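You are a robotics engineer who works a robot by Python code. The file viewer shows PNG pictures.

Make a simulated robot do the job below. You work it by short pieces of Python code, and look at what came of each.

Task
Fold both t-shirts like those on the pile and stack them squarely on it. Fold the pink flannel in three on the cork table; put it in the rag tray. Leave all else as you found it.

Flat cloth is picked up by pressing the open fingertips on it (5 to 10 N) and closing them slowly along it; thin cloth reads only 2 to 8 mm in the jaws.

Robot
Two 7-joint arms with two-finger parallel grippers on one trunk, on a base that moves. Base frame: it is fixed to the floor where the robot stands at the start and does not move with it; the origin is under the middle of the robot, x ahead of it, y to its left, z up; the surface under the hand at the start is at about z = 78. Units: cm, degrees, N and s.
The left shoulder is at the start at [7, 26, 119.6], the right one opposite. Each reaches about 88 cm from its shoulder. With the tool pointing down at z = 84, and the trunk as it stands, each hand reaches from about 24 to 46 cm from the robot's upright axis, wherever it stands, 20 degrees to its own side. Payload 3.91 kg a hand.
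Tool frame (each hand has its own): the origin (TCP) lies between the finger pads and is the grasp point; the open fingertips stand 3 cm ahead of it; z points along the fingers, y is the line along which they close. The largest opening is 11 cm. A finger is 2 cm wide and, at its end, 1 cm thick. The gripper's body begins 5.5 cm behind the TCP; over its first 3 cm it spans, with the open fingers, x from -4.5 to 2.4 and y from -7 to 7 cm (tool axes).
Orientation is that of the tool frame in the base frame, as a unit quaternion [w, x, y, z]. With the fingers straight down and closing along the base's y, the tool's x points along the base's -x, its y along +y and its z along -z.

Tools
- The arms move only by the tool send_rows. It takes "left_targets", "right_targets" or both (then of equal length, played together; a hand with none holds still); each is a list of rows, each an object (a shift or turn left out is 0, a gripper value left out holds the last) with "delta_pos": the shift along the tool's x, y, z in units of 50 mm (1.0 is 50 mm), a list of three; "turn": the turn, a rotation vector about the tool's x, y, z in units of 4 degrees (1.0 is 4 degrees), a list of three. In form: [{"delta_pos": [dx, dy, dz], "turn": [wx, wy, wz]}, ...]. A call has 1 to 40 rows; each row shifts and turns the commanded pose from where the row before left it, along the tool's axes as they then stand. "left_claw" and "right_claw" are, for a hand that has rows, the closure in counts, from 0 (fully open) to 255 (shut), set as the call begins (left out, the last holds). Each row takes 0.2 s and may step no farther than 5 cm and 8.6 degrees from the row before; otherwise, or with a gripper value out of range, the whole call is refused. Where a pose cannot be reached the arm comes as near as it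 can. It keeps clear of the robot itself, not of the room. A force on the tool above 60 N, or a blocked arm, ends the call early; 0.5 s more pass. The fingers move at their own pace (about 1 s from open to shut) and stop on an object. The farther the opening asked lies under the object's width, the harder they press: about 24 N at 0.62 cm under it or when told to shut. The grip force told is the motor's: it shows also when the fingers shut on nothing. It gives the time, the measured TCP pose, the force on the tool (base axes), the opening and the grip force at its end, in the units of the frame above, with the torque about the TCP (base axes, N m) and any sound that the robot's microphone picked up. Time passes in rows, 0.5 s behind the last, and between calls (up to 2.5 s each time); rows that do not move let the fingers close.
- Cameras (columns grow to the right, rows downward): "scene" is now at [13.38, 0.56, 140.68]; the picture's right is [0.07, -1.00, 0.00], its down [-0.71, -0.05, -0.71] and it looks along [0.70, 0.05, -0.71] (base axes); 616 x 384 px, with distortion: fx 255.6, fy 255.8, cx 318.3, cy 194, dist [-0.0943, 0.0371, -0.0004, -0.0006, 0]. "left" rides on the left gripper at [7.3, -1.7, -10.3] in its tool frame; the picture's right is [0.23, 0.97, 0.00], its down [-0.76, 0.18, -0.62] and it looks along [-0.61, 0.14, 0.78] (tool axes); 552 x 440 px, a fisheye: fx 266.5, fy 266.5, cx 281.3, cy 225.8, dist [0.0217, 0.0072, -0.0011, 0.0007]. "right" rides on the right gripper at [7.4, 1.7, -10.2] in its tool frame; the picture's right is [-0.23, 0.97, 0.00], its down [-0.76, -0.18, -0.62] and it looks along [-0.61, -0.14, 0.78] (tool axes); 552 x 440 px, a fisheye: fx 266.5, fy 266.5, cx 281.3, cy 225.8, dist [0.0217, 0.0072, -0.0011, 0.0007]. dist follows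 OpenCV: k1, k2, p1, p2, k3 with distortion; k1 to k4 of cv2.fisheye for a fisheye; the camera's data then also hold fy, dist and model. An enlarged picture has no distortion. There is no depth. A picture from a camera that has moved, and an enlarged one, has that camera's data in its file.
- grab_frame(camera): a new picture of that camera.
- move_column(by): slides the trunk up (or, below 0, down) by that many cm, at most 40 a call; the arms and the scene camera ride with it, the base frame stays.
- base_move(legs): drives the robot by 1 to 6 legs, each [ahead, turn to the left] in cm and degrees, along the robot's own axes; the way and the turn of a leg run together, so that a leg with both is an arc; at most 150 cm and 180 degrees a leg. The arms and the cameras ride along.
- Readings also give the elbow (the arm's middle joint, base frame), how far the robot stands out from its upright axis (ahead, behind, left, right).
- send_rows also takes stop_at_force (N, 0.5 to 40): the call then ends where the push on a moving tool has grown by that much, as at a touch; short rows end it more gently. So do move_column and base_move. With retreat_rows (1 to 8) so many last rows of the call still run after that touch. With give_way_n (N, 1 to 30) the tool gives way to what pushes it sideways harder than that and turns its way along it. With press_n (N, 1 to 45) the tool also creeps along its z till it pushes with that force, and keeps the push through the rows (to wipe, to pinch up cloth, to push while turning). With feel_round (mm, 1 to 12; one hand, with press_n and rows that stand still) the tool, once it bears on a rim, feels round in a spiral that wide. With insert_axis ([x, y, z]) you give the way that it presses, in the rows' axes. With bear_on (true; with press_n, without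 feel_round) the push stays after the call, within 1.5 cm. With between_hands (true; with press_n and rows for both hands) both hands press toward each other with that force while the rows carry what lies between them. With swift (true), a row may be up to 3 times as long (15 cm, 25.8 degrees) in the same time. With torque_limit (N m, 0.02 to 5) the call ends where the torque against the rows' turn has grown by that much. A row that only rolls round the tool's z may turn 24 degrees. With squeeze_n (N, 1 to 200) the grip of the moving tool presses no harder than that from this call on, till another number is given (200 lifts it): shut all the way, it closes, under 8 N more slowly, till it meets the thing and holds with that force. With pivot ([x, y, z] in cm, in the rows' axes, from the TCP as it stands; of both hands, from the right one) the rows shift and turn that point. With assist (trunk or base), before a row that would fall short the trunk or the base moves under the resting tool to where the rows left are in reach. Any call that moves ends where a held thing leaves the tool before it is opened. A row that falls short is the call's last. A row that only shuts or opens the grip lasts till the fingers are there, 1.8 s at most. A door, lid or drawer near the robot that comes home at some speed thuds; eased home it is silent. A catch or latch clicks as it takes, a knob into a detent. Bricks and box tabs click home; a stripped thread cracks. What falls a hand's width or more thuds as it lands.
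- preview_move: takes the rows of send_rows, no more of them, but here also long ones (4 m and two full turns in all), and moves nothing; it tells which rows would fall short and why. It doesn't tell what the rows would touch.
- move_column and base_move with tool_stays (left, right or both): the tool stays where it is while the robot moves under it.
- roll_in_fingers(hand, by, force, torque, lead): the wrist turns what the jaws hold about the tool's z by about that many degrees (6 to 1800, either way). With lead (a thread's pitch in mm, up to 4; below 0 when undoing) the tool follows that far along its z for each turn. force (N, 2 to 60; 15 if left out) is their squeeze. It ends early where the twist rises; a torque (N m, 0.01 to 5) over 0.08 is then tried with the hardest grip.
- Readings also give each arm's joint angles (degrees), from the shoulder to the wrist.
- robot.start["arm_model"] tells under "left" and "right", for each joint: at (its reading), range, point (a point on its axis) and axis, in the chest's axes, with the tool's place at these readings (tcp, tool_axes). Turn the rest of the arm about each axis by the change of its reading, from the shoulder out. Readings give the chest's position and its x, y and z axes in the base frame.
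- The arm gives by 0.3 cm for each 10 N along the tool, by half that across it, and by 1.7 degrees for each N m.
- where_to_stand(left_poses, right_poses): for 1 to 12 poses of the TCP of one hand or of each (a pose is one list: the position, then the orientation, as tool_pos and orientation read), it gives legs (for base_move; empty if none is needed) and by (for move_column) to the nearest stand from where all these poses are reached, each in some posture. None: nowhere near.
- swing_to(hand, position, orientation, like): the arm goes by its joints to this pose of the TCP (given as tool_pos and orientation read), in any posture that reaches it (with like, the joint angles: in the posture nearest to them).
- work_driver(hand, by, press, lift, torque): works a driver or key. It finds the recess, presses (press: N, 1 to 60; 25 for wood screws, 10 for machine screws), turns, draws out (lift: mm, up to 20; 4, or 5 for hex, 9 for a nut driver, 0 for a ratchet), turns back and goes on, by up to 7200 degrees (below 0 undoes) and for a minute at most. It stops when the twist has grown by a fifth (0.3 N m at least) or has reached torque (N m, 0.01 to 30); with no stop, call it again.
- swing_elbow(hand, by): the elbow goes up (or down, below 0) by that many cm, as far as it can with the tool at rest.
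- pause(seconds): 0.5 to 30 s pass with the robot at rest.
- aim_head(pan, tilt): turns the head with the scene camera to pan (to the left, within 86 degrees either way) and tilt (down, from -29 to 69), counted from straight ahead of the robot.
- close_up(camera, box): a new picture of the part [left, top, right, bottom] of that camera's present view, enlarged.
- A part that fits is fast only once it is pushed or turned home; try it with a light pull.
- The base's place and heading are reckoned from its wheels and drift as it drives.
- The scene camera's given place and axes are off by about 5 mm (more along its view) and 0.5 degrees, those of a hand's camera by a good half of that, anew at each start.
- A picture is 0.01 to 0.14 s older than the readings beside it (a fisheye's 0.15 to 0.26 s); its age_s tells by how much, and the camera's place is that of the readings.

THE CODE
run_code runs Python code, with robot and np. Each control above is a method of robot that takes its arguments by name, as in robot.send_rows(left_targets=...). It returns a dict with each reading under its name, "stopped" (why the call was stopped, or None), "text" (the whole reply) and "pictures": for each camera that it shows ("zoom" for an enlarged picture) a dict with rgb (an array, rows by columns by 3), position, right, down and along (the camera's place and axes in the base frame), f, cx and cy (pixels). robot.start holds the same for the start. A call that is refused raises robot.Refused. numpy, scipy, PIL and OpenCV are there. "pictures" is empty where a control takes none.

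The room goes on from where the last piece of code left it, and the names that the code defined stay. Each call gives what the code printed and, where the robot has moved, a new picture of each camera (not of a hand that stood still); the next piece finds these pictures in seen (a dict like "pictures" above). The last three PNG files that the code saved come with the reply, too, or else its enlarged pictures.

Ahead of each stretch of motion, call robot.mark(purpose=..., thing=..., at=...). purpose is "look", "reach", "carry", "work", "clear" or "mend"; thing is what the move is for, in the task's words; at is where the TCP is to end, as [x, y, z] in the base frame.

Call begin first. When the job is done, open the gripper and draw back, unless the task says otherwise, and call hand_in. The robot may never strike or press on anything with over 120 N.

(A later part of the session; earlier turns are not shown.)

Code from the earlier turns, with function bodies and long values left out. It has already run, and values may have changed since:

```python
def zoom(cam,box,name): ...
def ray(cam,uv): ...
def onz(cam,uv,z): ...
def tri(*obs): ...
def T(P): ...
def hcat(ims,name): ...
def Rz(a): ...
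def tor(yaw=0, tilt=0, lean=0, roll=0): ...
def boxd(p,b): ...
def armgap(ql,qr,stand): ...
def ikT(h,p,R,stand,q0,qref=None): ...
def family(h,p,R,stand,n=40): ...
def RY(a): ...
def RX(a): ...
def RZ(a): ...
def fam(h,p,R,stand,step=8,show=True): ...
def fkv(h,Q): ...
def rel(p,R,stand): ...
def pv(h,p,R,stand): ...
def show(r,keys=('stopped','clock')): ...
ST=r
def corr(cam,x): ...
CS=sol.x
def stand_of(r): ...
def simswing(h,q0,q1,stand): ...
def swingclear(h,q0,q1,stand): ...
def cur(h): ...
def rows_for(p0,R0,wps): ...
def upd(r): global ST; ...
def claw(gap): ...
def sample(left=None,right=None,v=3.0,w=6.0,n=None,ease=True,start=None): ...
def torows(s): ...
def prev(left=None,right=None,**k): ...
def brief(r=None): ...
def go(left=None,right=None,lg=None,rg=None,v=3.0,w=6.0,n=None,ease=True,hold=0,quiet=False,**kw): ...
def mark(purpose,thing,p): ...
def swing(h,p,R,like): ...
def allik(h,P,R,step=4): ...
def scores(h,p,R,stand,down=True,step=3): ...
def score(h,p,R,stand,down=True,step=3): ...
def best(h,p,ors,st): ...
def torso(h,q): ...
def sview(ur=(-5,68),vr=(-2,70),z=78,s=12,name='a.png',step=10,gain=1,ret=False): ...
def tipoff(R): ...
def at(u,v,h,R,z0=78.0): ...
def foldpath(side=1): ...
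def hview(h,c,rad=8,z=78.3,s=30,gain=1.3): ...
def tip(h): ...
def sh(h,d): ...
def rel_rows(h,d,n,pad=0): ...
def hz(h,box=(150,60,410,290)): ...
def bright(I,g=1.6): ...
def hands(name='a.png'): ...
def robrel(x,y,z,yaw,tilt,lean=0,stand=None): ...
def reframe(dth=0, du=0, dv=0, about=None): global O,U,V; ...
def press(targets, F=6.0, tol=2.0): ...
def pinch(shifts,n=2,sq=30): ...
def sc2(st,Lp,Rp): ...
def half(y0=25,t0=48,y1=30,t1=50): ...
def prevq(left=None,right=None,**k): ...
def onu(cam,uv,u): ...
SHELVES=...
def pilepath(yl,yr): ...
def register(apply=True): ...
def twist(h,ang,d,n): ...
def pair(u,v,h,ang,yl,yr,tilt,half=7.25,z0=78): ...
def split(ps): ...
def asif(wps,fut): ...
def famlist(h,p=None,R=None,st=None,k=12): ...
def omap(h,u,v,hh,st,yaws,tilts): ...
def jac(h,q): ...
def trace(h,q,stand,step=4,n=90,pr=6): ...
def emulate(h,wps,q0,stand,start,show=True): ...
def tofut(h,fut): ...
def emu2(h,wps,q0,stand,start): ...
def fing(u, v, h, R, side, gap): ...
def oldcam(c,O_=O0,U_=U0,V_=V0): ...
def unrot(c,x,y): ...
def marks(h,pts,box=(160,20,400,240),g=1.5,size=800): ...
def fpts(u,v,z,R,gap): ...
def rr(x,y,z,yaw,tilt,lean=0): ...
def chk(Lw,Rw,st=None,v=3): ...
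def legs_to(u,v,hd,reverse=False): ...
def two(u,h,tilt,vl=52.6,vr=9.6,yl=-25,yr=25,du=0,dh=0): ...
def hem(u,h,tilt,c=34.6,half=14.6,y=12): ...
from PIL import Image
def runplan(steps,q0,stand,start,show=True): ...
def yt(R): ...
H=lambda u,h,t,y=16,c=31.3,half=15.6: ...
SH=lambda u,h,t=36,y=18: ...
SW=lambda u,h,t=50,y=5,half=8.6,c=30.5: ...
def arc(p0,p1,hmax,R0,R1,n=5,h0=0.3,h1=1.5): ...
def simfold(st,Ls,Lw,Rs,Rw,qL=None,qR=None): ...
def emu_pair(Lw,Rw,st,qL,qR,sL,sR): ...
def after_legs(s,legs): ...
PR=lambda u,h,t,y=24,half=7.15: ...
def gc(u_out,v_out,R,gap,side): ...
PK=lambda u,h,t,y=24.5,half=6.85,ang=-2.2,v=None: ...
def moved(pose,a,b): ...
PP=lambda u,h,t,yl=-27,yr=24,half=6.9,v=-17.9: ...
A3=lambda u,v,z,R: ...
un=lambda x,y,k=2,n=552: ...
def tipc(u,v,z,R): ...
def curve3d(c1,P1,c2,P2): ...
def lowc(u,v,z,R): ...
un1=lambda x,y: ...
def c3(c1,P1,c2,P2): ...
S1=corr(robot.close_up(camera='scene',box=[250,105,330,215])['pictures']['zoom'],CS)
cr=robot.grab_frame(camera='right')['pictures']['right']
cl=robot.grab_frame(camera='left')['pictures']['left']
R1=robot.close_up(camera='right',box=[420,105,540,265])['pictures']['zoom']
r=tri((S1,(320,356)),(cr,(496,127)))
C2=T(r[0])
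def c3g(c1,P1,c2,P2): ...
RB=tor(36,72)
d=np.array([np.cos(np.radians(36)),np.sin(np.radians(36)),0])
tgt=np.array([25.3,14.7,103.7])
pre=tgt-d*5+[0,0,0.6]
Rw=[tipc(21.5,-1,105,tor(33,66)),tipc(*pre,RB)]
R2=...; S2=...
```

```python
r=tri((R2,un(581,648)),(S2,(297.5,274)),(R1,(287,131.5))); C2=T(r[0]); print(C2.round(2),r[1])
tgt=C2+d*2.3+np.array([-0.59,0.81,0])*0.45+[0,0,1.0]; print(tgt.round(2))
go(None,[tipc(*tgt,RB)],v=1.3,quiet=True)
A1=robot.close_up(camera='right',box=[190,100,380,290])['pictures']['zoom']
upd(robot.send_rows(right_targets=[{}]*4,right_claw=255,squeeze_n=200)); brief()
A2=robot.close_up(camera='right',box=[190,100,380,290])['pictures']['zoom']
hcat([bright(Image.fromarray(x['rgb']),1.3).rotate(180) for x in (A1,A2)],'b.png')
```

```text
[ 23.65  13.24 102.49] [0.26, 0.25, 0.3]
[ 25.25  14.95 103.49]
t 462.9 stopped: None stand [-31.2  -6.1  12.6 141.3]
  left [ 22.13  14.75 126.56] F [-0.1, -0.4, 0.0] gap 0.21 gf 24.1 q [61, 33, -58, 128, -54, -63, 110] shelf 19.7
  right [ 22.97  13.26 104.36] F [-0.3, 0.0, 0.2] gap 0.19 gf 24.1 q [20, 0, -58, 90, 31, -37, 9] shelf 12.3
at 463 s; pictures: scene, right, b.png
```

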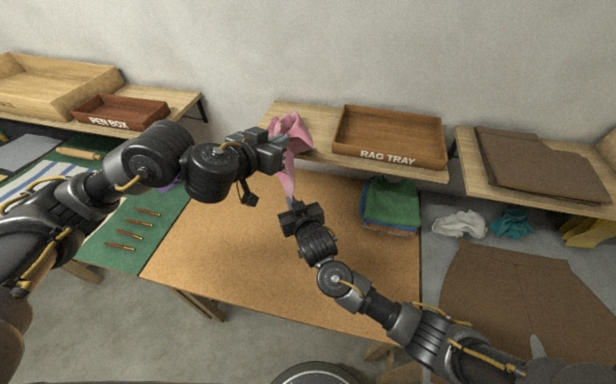

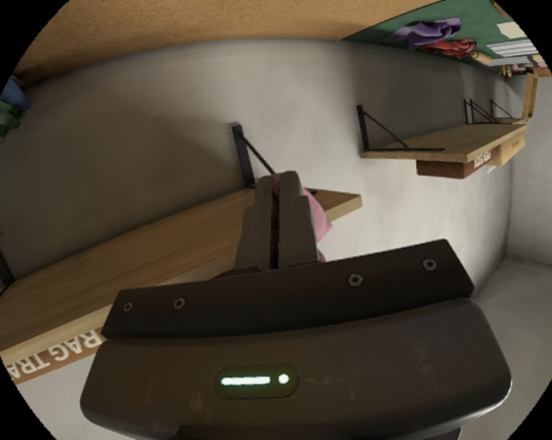

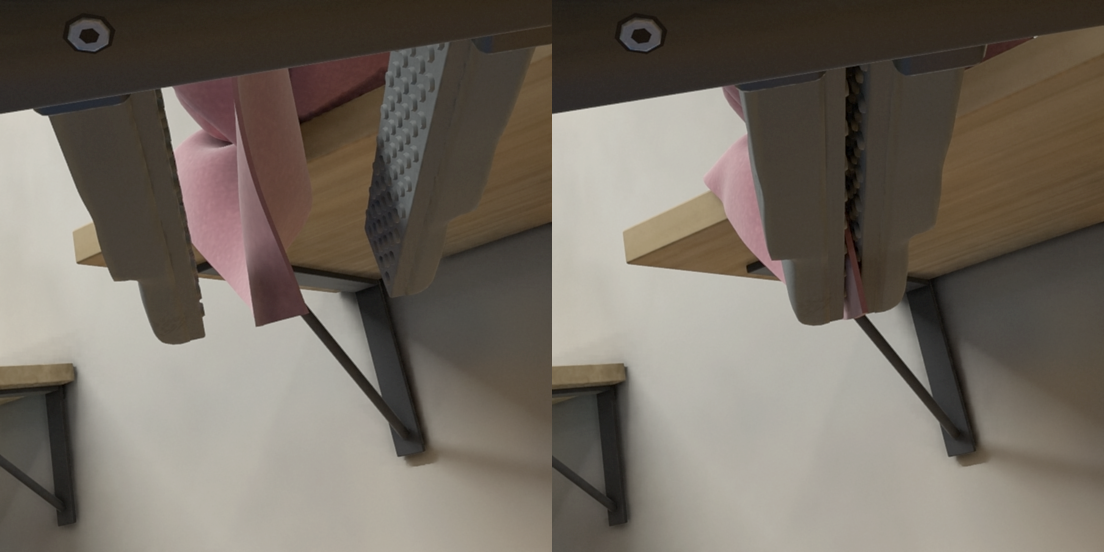

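```python
def pairz(c,phi,half,yl,yr,tilt,ang=12.6):
    e=Rz(ang)@np.array([0,np.cos(np.radians(phi)),np.sin(np.radians(phi))]); c=np.array(c,float)
    return tipc(*(c+e*half),tor(ang+yl,tilt)),tipc(*(c-e*half),tor(ang+yr,tilt))
print((cur('left')[0]+cur('left')[1][:,2]*3).round(1),(cur('right')[0]+cur('right')[1][:,2]*3).round(1))
ps=[pairz((24.5,13.5,114.3),62,10.3,-26,23,71),pairz((23.5,11.5,114.3),31,10.2,-25,23,72),pairz((22.5,9.5,114.3),0,10.1,-24,24,72)]
Lw,Rw=split(ps)
emu_pair(Lw,Rw,stand_of(ST),ST['left_joint angles'],ST['right_joint angles'],cur('left'),cur('right'))
mark('carry','pink flannel',(5,16,115))
if chk(Lw,Rw):
    go(Lw,Rw,v=2.2)
    zoom('scene',[190,70,420,260],'c.png')
    upd(robot.base_move(legs=[[-13,0]])); brief()
    zoom('scene',[210,90,430,270],'a.png')
```

```text
[ 24.9  14.1 125.5] [ 25.3  14.9 103.4]
   left err 0.0 end [ 19.  35. -43. 128.   2. -52.  40.] margin 13 shelf 18.6 torso 9.3 elbow z 112
   right err 0.0 end [ 19.  22. -49. 125.  18. -57.  20.] margin 19 shelf 11.8 torso 2.5 elbow z 108
   min gap 10.9
  left err 0.0 end [ 19.  36. -43. 128.   2. -52.  40.] shelf 18.6 elbow z 112
  right err 0.0 end [ 19.  22. -49. 125.  18. -57.  20.] shelf 11.7 elbow z 108
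  every row is in reach
t 465.4 stopped: None stand [-31.2  -6.1  12.6 141.3]
  left [ 17.42  19.33 115.33] F [-0.2, -16.7, 3.1] gap 0.21 gf 24.7 q [19, 36, -44, 128, 1, -51, 42] shelf 18.8
  right [ 22.27  -1.65 115.13] F [0.2, 16.8, -3.0] gap 0.24 gf 24.1 q [20, 22, -50, 125, 18, -58, 18] shelf 13.6
t 467.8 stopped: None stand [-43.6  -8.9  12.5 141.3]
  left [  5.03  16.46 115.19] F [-0.1, -17.1, 3.2] gap 0.21 gf 24.3 q [19, 36, -44, 128, 1, -51, 42] shelf 31.0
  right [  9.85  -4.52 115.06] F [0.4, 17.0, -3.5] gap 0.26 gf 23.9 q [20, 22, -50, 125, 18, -58, 18] shelf 25.6
at 468 s; pictures: scene, right, left, c.png, a.png
```

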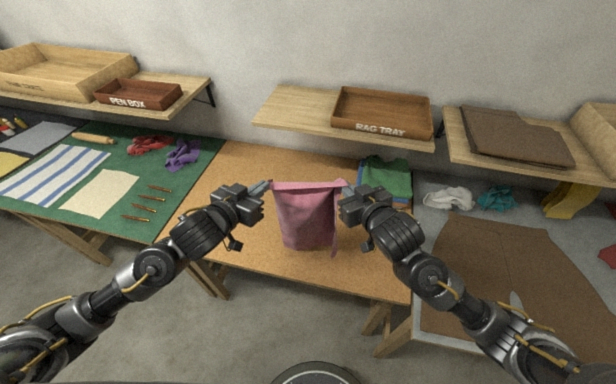

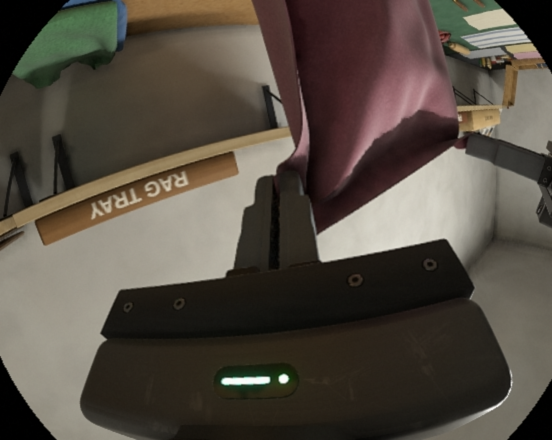

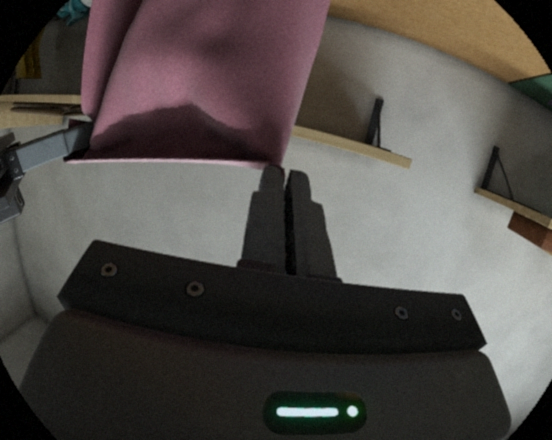

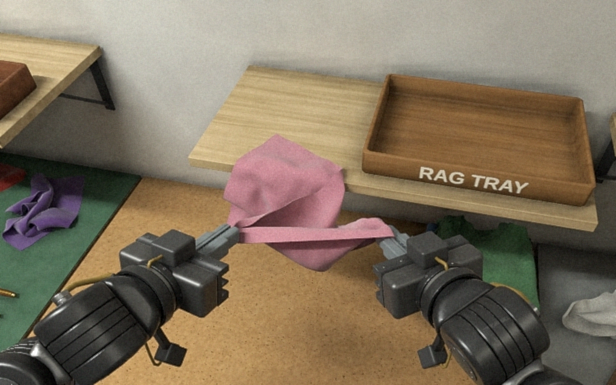

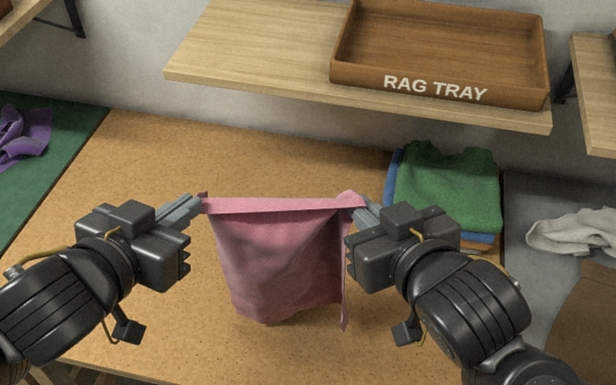

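```python
e=Rz(12.5)@np.array([0,1,0])
upd(robot.send_rows(left_targets=rel_rows('left',-e*0.7,2,1),right_targets=rel_rows('right',e*0.7,2,1))); brief()
p=zoom('scene',[255,165,365,270],'a.png'); bright(Image.fromarray(p['rgb']),1.2).resize((1232,770),Image.LANCZOS).save('a.png')
hcat([bright(Image.fromarray(robot.grab_frame(camera=h)['pictures'][h]['rgb']).rotate(180),1.5) for h in ('left','right')],'b.png')
hcat([bright(Image.fromarray(robot.close_up(camera=h,box=b)['pictures']['zoom']['rgb']).rotate(180),1.7) for h,b in (('left',[220,110,340,230]),('right',[230,130,350,250]))],'c.png')
```

```text
t 471.4 stopped: None stand [-43.7  -8.9  12.5 141.3]
  left [  5.1   15.74 115.18] F [-0.2, -2.0, 0.5] gap 0.21 gf 24.5 q [19, 34, -44, 128, 2, -51, 40] shelf 30.9
  right [  9.63  -3.89 115.12] F [-0.1, 1.8, -0.4] gap 0.19 gf 24.1 q [19, 20, -50, 125, 20, -58, 16] shelf 25.9
at 473 s; pictures: scene, right, left, a.png, b.png, c.png
```

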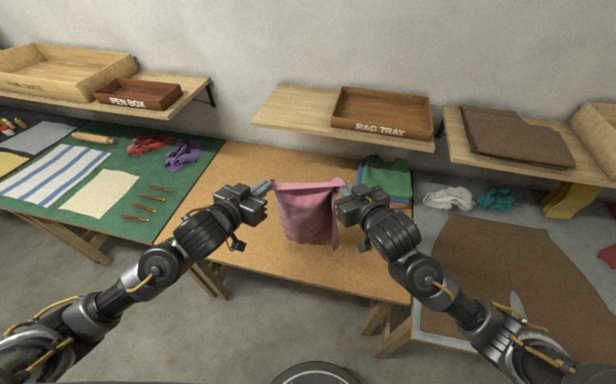

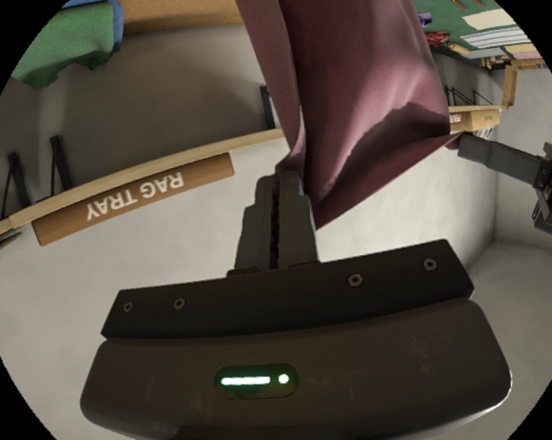

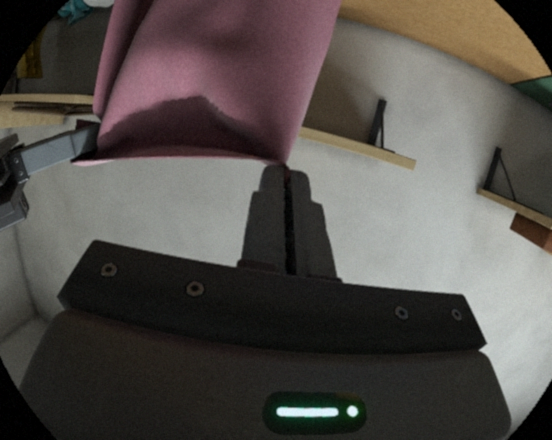

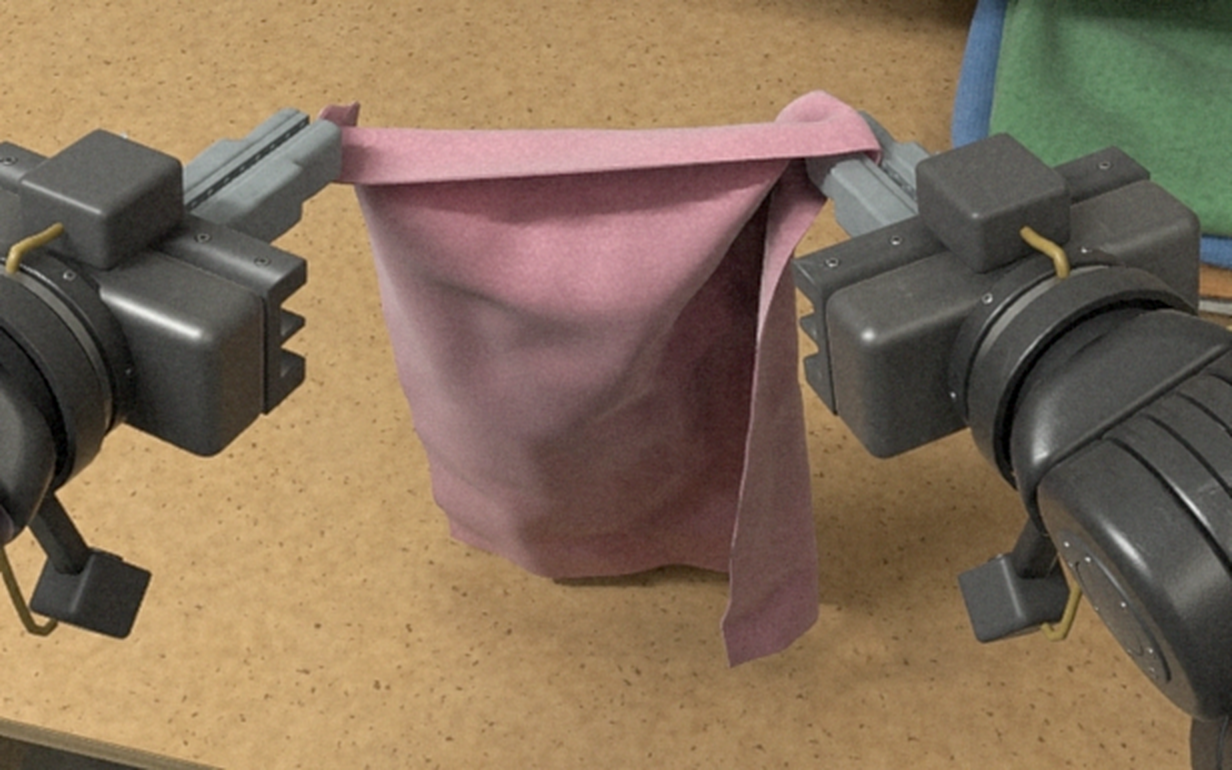

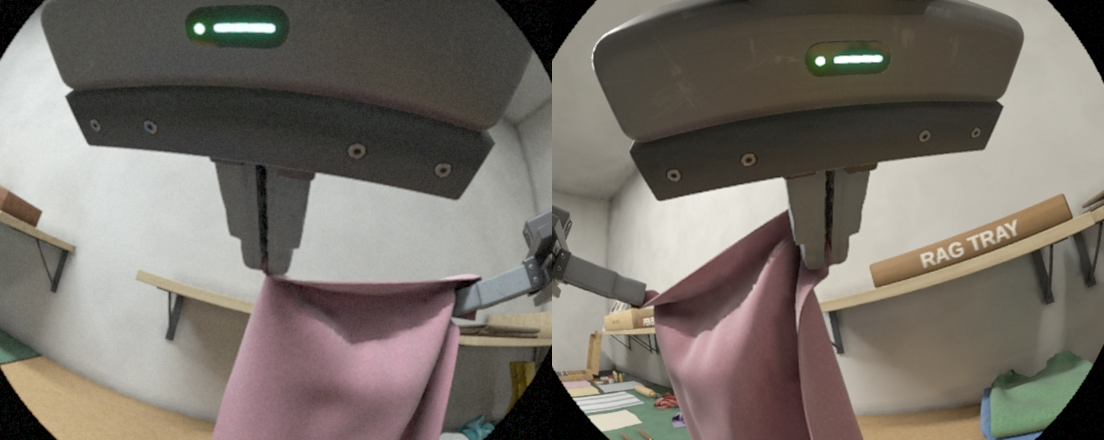

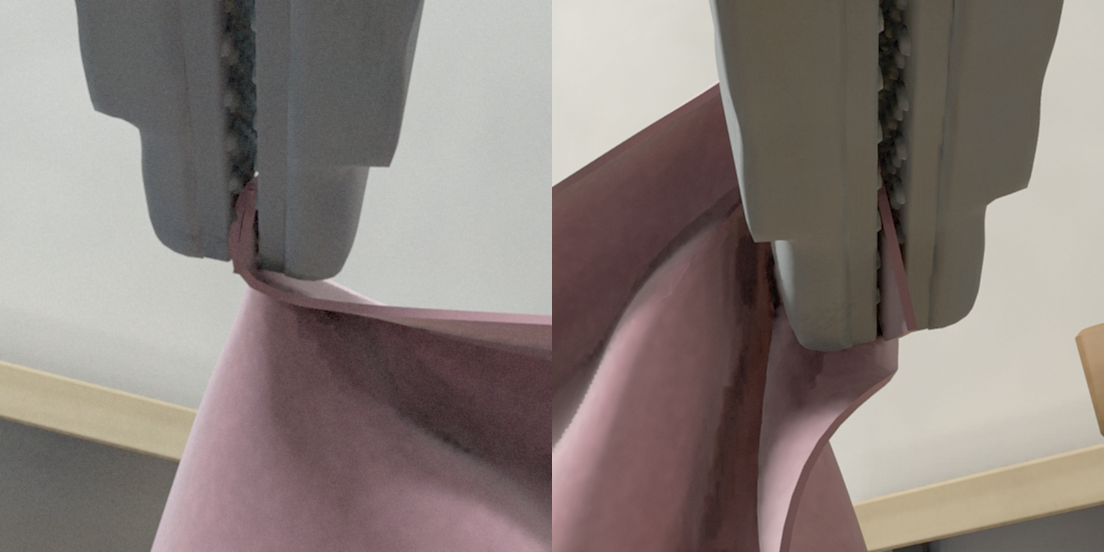

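```python
st=stand_of(ST); print(np.round(st,1))
def FP(x,y,z,half,tilt,rl,rr_,yl=-20,yr=20,st=st):
    c=Rz(st[2])@np.array([x,y,0])+[st[0],st[1],z]; e=Rz(st[2])@np.array([0,1,0])
    return tipc(*(c+e*half),tor(st[2]+yl,tilt,0,rl)),tipc(*(c-e*half),tor(st[2]+yr,tilt,0,rr_))
for h in ('left','right'):
    p,R=cur(h); print(h,(Rz(-st[2])@(p+R[:,2]*3-[st[0],st[1],0])).round(1),(p+R[:,2]*3).round(1))
print('-x of right after roll',(-FP(55,3,114,10,70,-110,-80)[1][1][:,0]).round(2))
q0={h:ST[h+'_joint angles'] for h in ('left','right')}; start={h:cur(h) for h in q0}
runplan([('rows',[FP(56,3.5,114.3,9.6,70,-55,-40),FP(57,3.5,114.3,9.9,68,-110,-80)]),('col',-13),('rows',[FP(66,3.5,96,10,60,-110,-80),FP(73,3.5,90,10,55,-110,-80),FP(68,3.5,86,10,48,-100,-75),FP(62,3.5,82,10,42,-90,-70)])],q0,st,start)
```

```text
[-43.7  -8.9  12.5 141.3]
left [ 55.6  12.2 114.3] [  7.9  15.1 114.3]
right [ 55.8  -5.5 114.2] [ 11.9  -2.2 114.2]
-x of right after roll [-0.48  0.86  0.16]
   left err 0.0 q [ 18.  28. -35. 127.  -7. -61. 150.] margin 15 shelf 29.8 torso 8.3 elbow z 109
   right err 0.0 q [ 29.  23. -62. 124.  34. -66. -63.] margin 19 shelf 24.8 torso 6.3 elbow z 111
col -13 shelf [np.float64(30.4), np.float64(25.6)]
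   left err 0.0 q [ 30.  25. -45.  93. -32. -54. 153.] margin 9 shelf 16.5 torso 6.7 elbow z 99
   right err 0.01 q [ 27.  13. -42.  90. -21. -61. -22.] margin 22 shelf 11.8 torso 5.4 elbow z 96
at 473 s; pictures: none, as the robot has not moved
```

```python
mark('work','pink flannel',(14,7,85))
Lw,Rw=split([FP(56,3.4,114.6,9.0,70,-55,-40),FP(56.5,3.4,115,9.4,68,-110,-80)])
if chk(Lw,Rw):
    go(Lw,Rw,v=2,w=7.5,stop_at_force=5)
    p=zoom('scene',[255,160,365,275],'a.png'); bright(Image.fromarray(p['rgb']),1.2).resize((1232,770),Image.LANCZOS).save('a.png')
    hcat([bright(Image.fromarray(robot.grab_frame(camera=h)['pictures'][h]['rgb']).rotate(180),1.5) for h in ('left','right')],'b.png')
```

```text
left err 0.0 end [ 18.  27. -35. 129.  -6. -63. 149.] shelf 30.2 elbow z 109
  right err 0.0 end [ 29.  21. -62. 125.  40. -67. -69.] shelf 25.5 elbow z 110
  every row is in reach
t 477.4 stopped: None stand [-43.7  -8.9  12.5 141.3]
  left [  5.86  16.13 116.2 ] F [-0.4, -0.1, -0.4] gap 0.21 gf 23.8 q [18, 26, -35, 129, -6, -64, 148] shelf 30.3
  right [ 10.41  -4.08 116.09] F [-0.1, -0.2, -0.1] gap 0.19 gf 23.9 q [28, 21, -62, 125, 40, -67, -70] shelf 25.6
at 478 s; pictures: scene, right, left, a.png, b.png
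```

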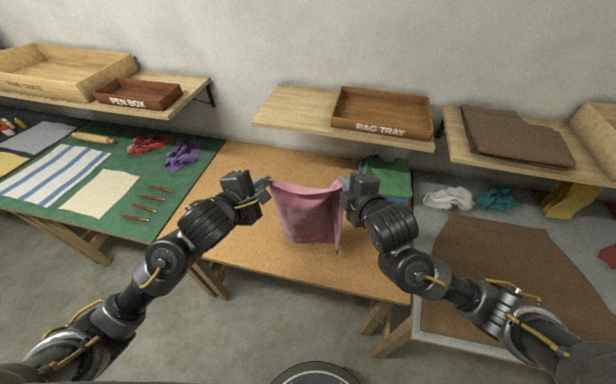

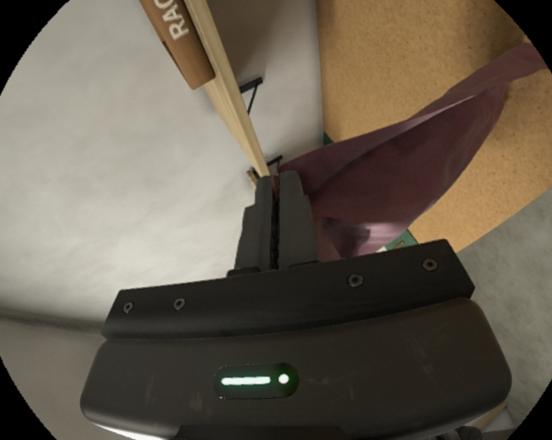

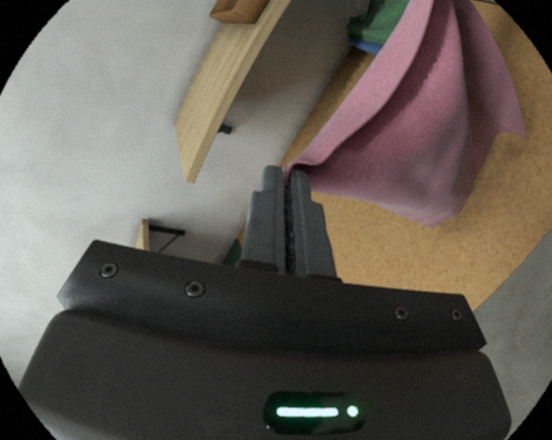

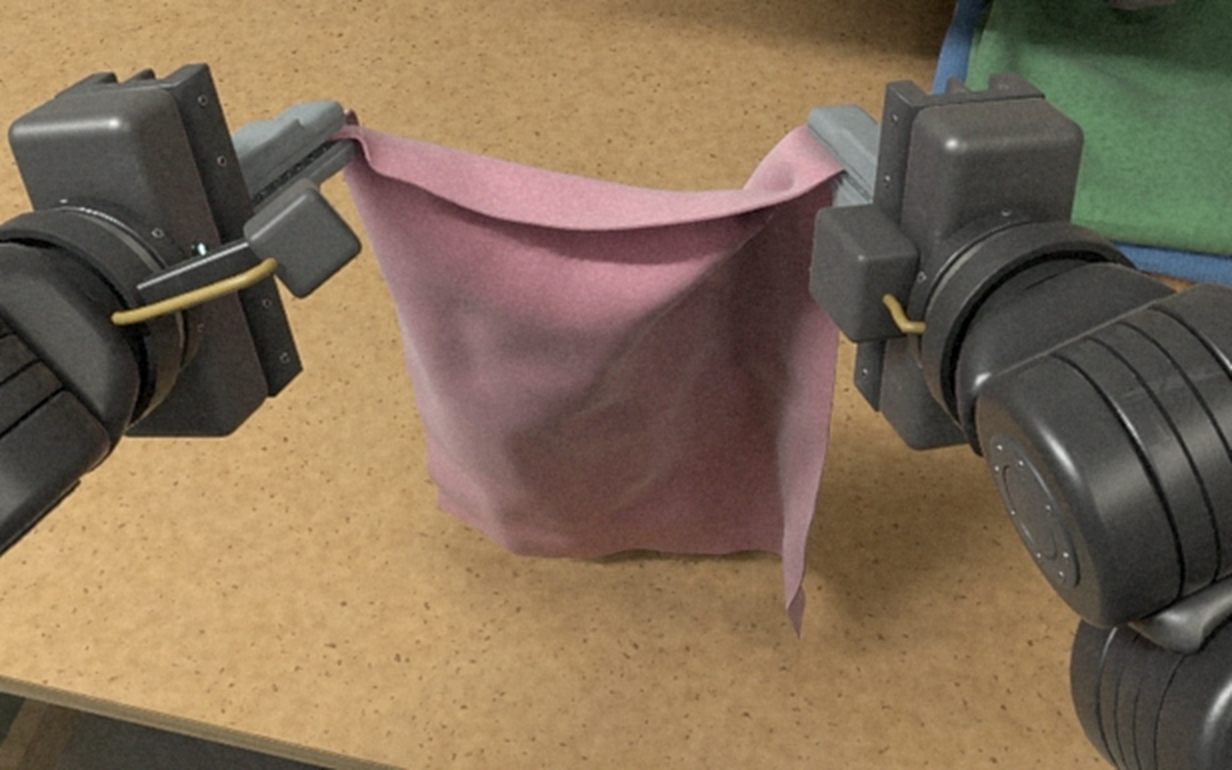

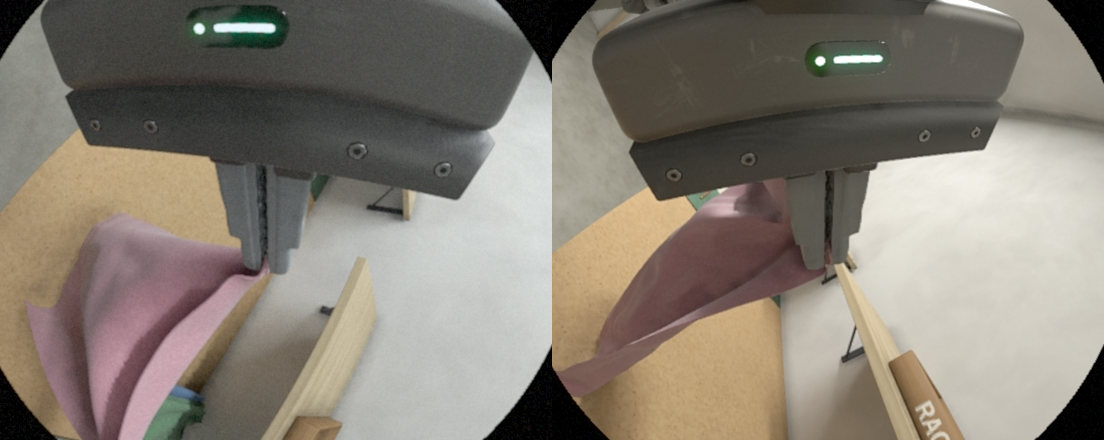

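```python
upd(robot.send_rows(left_targets=rel_rows('left',e*1.5,8),right_targets=rel_rows('right',-e*1.5,8),stop_at_force=1.5)); brief()
for h in ('left','right'):
    p,R=cur(h); print(h,(Rz(-st[2])@(p+R[:,2]*3-[st[0],st[1],0])).round(1))
S3=corr(robot.close_up(camera='scene',box=[255,160,365,275])['pictures']['zoom'],CS); bright(Image.fromarray(S3['rgb']),1.2).resize((1232,770),Image.LANCZOS).save('a.png')
L3=robot.grab_frame(camera='left')['pictures']['left']; R3=robot.grab_frame(camera='right')['pictures']['right']
hcat([bright(Image.fromarray(x['rgb']),1.4) for x in (L3,R3)],'b.png')
```

```text
t 480.6 stopped: stopped in row 8 (left hand): the force on the tool changed by as much as was asked; the commanded pose now lies on the row's line, as far along as the tool got stand [-43.7  -8.9  12.5 141.3]
  left [  5.61  17.38 116.2 ] F [0.0, -0.7, 0.0] gap 0.21 gf 24.0 q [18, 29, -34, 129, -10, -63, 154] shelf 30.5
  right [ 10.7   -5.28 116.12] F [-0.3, 0.3, -0.5] gap 0.19 gf 24.3 q [29, 24, -61, 126, 34, -66, -63] shelf 25.2
left [ 56.5  14.  115.1]
right [ 56.5  -7.3 115. ]
at 482 s; pictures: scene, right, left, a.png, b.png
```

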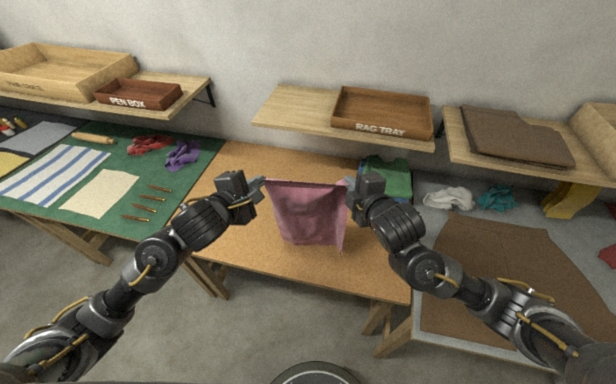

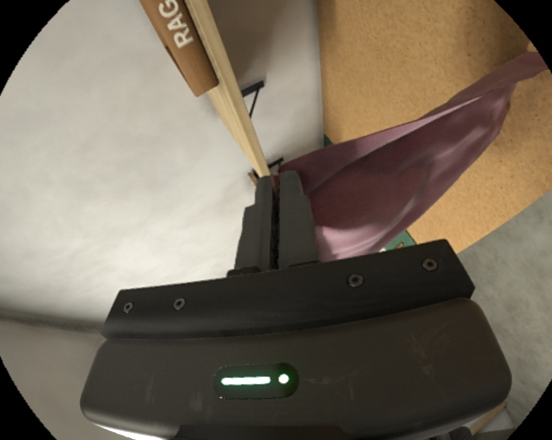

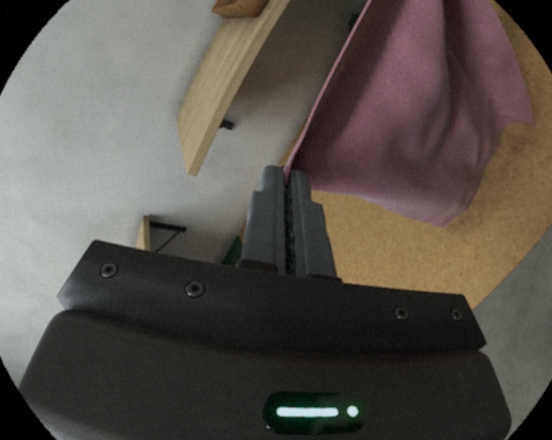

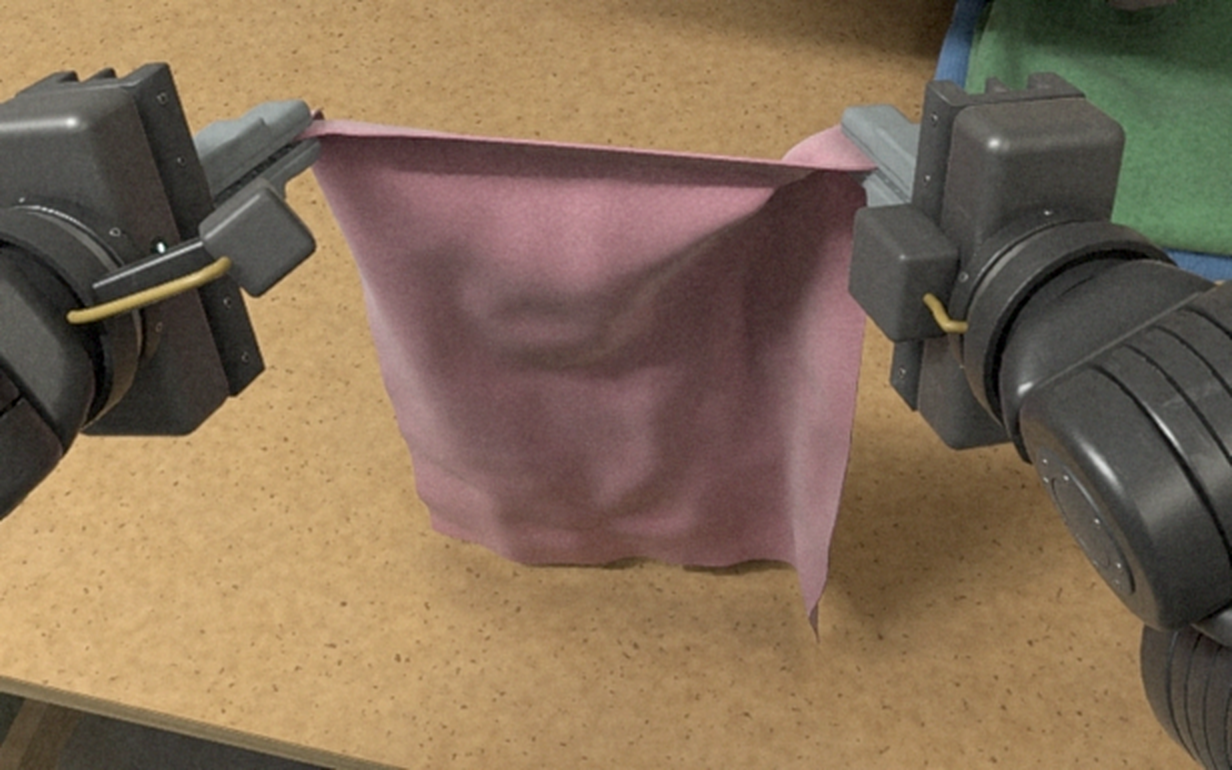

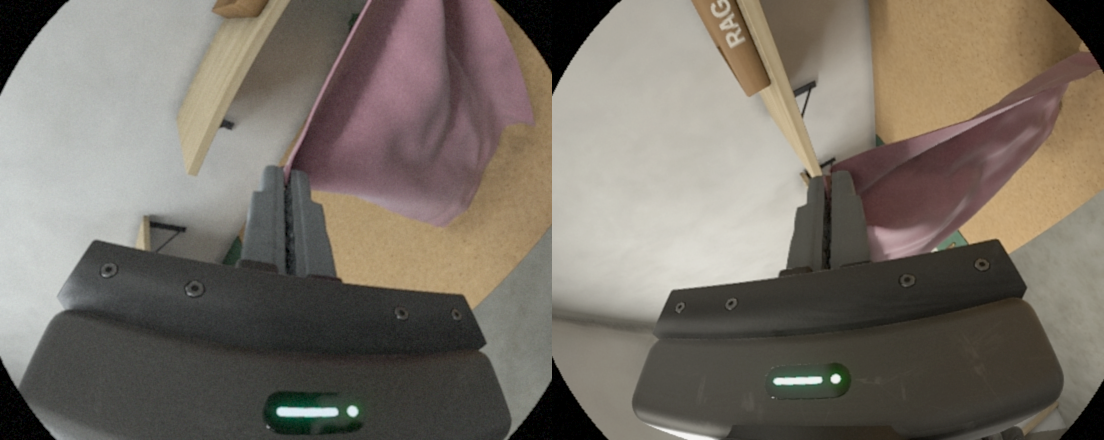

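```python
r=tri((S3,(409,320.5)),(L3,(535,122))); Pc=T(r[0]); print('bottom right corner',Pc.round(1),r[1])
rel=lambda P:(Rz(-st[2])@(np.array(P)-[st[0],st[1],0])).round(1)
print(rel(Pc)); print([rel(T(onz(S3,uv,79))) for uv in ((217,265),(265,283),(330,284),(395,281))])
q0={h:ST[h+'_joint angles'] for h in ('left','right')}; start={h:cur(h) for h in q0}
HF=10.55
runplan([('rows',[FP(61,3.4,111.5,HF,66,-110,-80),FP(68,3.4,105,HF,62,-110,-80),FP(76,3.4,98,HF,58,-110,-80)]),('col',-8)],q0,st,start)
```

```text
bottom right corner [ 8.9 -5.8 82.9] [0.3, 0.3]
[52.  -8.3 82.9]
[array([60. , 12.3, 79. ]), array([57.9,  6.9, 79. ]), array([57.9, -0.1, 79. ]), array([58.3, -7.2, 79. ])]
   left err 0.0 q [ 37.  15. -39.  67. -14. -30. 148.] margin 16 shelf 11.5 torso 5.9 elbow z 113
   right err 0.0 q [ 42.  12. -53.  64.  -7. -32. -34.] margin 20 shelf 5.9 torso 5.1 elbow z 115
col -8 shelf [np.float64(14.9), np.float64(10.4)]
at 482 s; pictures: none, as the robot has not moved
```

```python
Lw,Rw=split([FP(59.5,3.4,112.3,HF,66,-110,-80),FP(64.5,3.4,107,HF,64,-110,-80),FP(70,3.4,102,HF,61,-110,-80),FP(76,3.4,97.5,HF,58,-110,-80)])
if chk(Lw,Rw):
    go(Lw,Rw,v=2.0)
    register()
    sview((2,42),(-14,30),name='a.png',s=24,step=2,gain=1.2)
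    hcat([bright(Image.fromarray(robot.grab_frame(camera=h)['pictures'][h]['rgb']),1.4) for h in ('left','right')],'b.png')
```

```text
left err 0.0 end [ 36.  15. -39.  66. -13. -30. 148.] shelf 11.6 elbow z 113
  right err 0.0 end [ 42.  11. -53.  63.  -6. -31. -34.] shelf 6.1 elbow z 115
  every row is in reach
t 485.9 stopped: None stand [-43.7  -8.9  12.5 141.3]
  left [25.08 21.35 99.14] F [0.0, 0.2, 0.1] gap 0.21 gf 23.8 q [36, 15, -38, 66, -13, -30, 147] shelf 11.5
  right [29.82 -0.83 99.16] F [-0.1, 0.0, -0.3] gap 0.19 gf 24.1 q [42, 12, -52, 64, -6, -32, -34] shelf 6.1
register [-0.    0.1  -0.06] n 48 inliers [25, 15, 8]
at 486 s; pictures: scene, right, left, a.png, b.png
```

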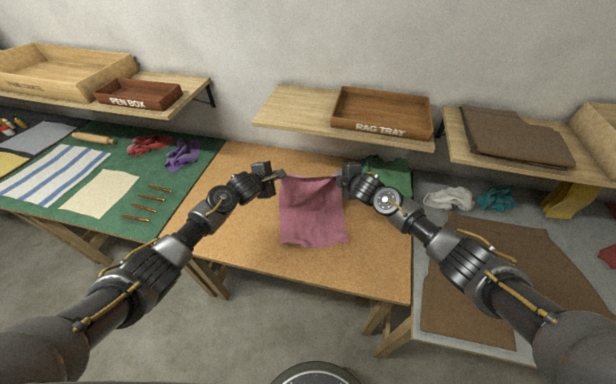

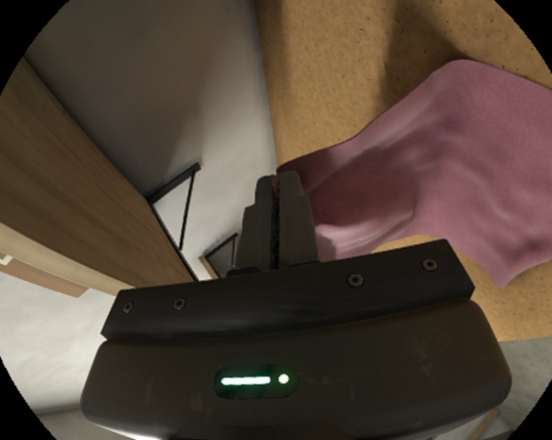

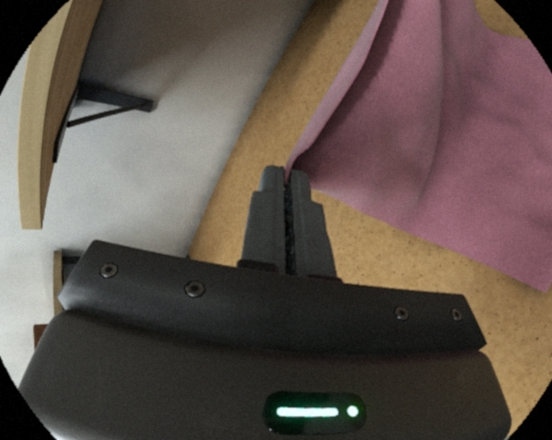

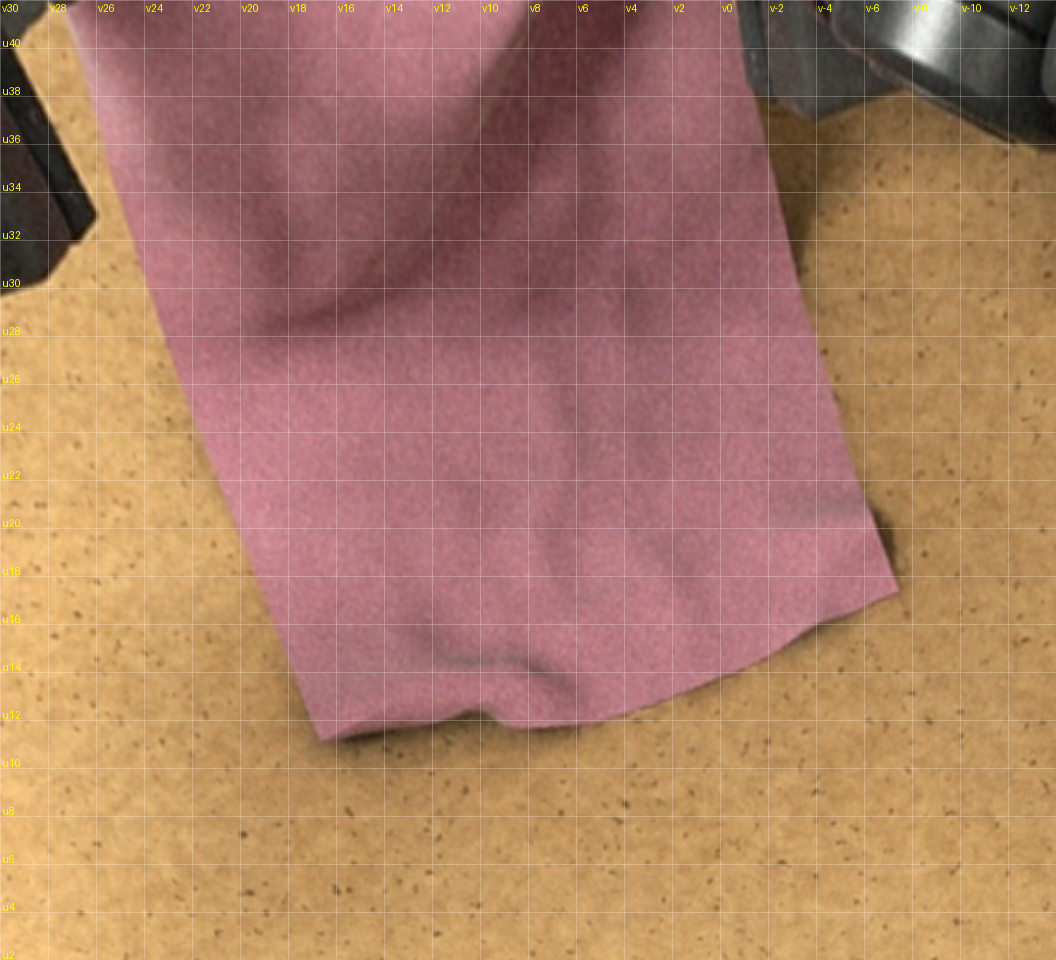

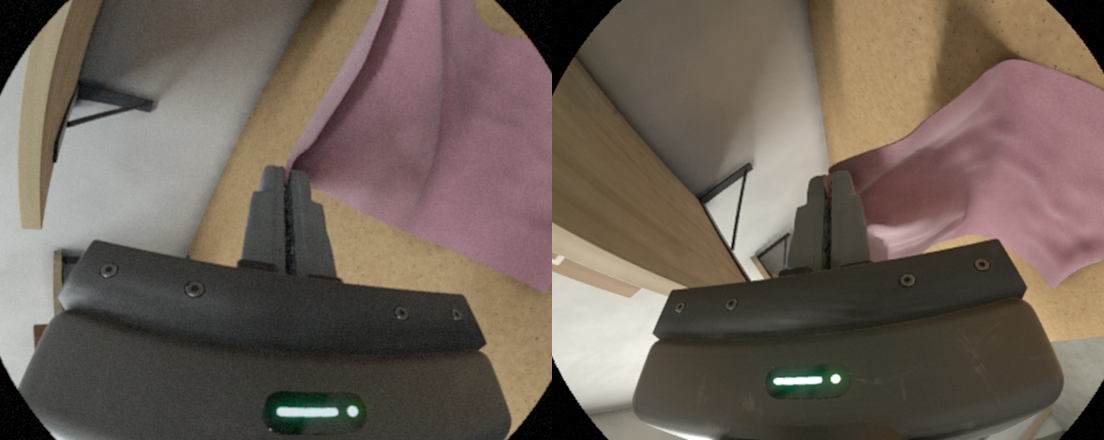

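```python
PILE=((36.3,61),(-29,-6.2),(78,88.5))
C0=np.array([13.8,4.7,0]); AL=18.0
def CP(s,h,tilt,rl=-110,rr_=-80,yl=-22,yr=14,half=10.55,t=0.4,al=None):
    al=AL if al is None else al
    c=C0+Rz(al)@np.array([s,t,0])+[0,0,78+h]; e=Rz(al)@np.array([0,1,0])
    return tipc(*(c+e*half),tor(al+yl,tilt,0,rl)),tipc(*(c-e*half),tor(al+yr,tilt,0,rr_))
SH0=list(SHELVES); SHELVES.append(PILE)
st=stand_of(ST); q0={h:ST[h+'_joint angles'] for h in ('left','right')}; start={h:cur(h) for h in q0}
runplan([('col',-6),('base',7),('rows',[CP(25.5,10,57),CP(23,8.2,55),CP(18.5,5.8,52),CP(14.4,3.2,49,-105,-78)])],q0,st,start)
print([(p+R[:,2]*3).round(1) for p,R in CP(25.5,10,57)+CP(14.4,3.2,49)])
```

```text
col -6 shelf [np.float64(14.0), np.float64(9.3)]
base 7 -> [-37.   -7.3  12.5 135.3] shelf [np.float64(8.9), np.float64(5.7)]
   left err 0.0 q [ 25.  16. -45.  74.  -4. -37. 143.] margin 25 shelf 9.4 torso 5.3 elbow z 103
   right err 0.0 q [ 32.  13. -55.  66.  -4. -35. -34.] margin 28 shelf 3.2 torso 3.9 elbow z 105
[array([34.7, 23. , 88. ]), array([41.2,  2.9, 88. ]), array([24.1, 19.6, 81.2]), array([30.6, -0.5, 81.2])]
at 486 s; pictures: none, as the robot has not moved
```

```python
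mark('work','pink flannel',(23,19,84))
upd(robot.move_column(by=-6)); 
upd(robot.base_move(legs=[[7,0]])); brief()
register()
Lw,Rw=split([CP(25.5,10,57),CP(23,8.2,55),CP(18.5,5.8,52),CP(15.0,3.4,49,-105,-78)])
if chk(Lw,Rw):
    go(Lw,Rw,v=1.7)
    sview((2,46),(-14,30),name='a.png',s=22,step=2,gain=1.2)
    hcat([bright(Image.fromarray(robot.grab_frame(camera=h)['pictures'][h]['rgb']),1.4) for h in ('left','right')],'b.png')
```

```text
t 489.2 stopped: None stand [-37.2  -7.4  12.5 135.3]
  left [31.69 22.91 93.28] F [0.1, 0.4, -0.1] gap 0.21 gf 24.3 q [37, 15, -39, 66, -13, -30, 148] shelf 8.8
  right [36.47  0.78 93.19] F [-0.6, 0.3, -0.1] gap 0.19 gf 24.0 q [42, 12, -53, 63, -6, -32, -34] shelf 5.8
register [ 0.02  0.02 -0.  ] n 47 inliers [24, 14, 9]
  left err 0.0 end [ 26.  16. -45.  73.  -4. -37. 144.] shelf 9.3 elbow z 103
  right err 0.0 end [ 33.  12. -55.  64.  -4. -34. -33.] shelf 3.2 elbow z 105
  every row is in reach
t 492.5 stopped: None stand [-37.   -7.3  12.5 135.3]
  left [22.52 19.86 83.31] F [0.1, -0.1, 0.5] gap 0.21 gf 23.6 q [26, 16, -45, 73, -5, -37, 144] shelf 20.9
  right [29.33 -1.48 83.3 ] F [-0.4, 0.1, -0.2] gap 0.19 gf 24.3 q [33, 12, -55, 64, -4, -34, -33] shelf 7.0
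at 493 s; pictures: scene, right, left, a.png, b.png
```

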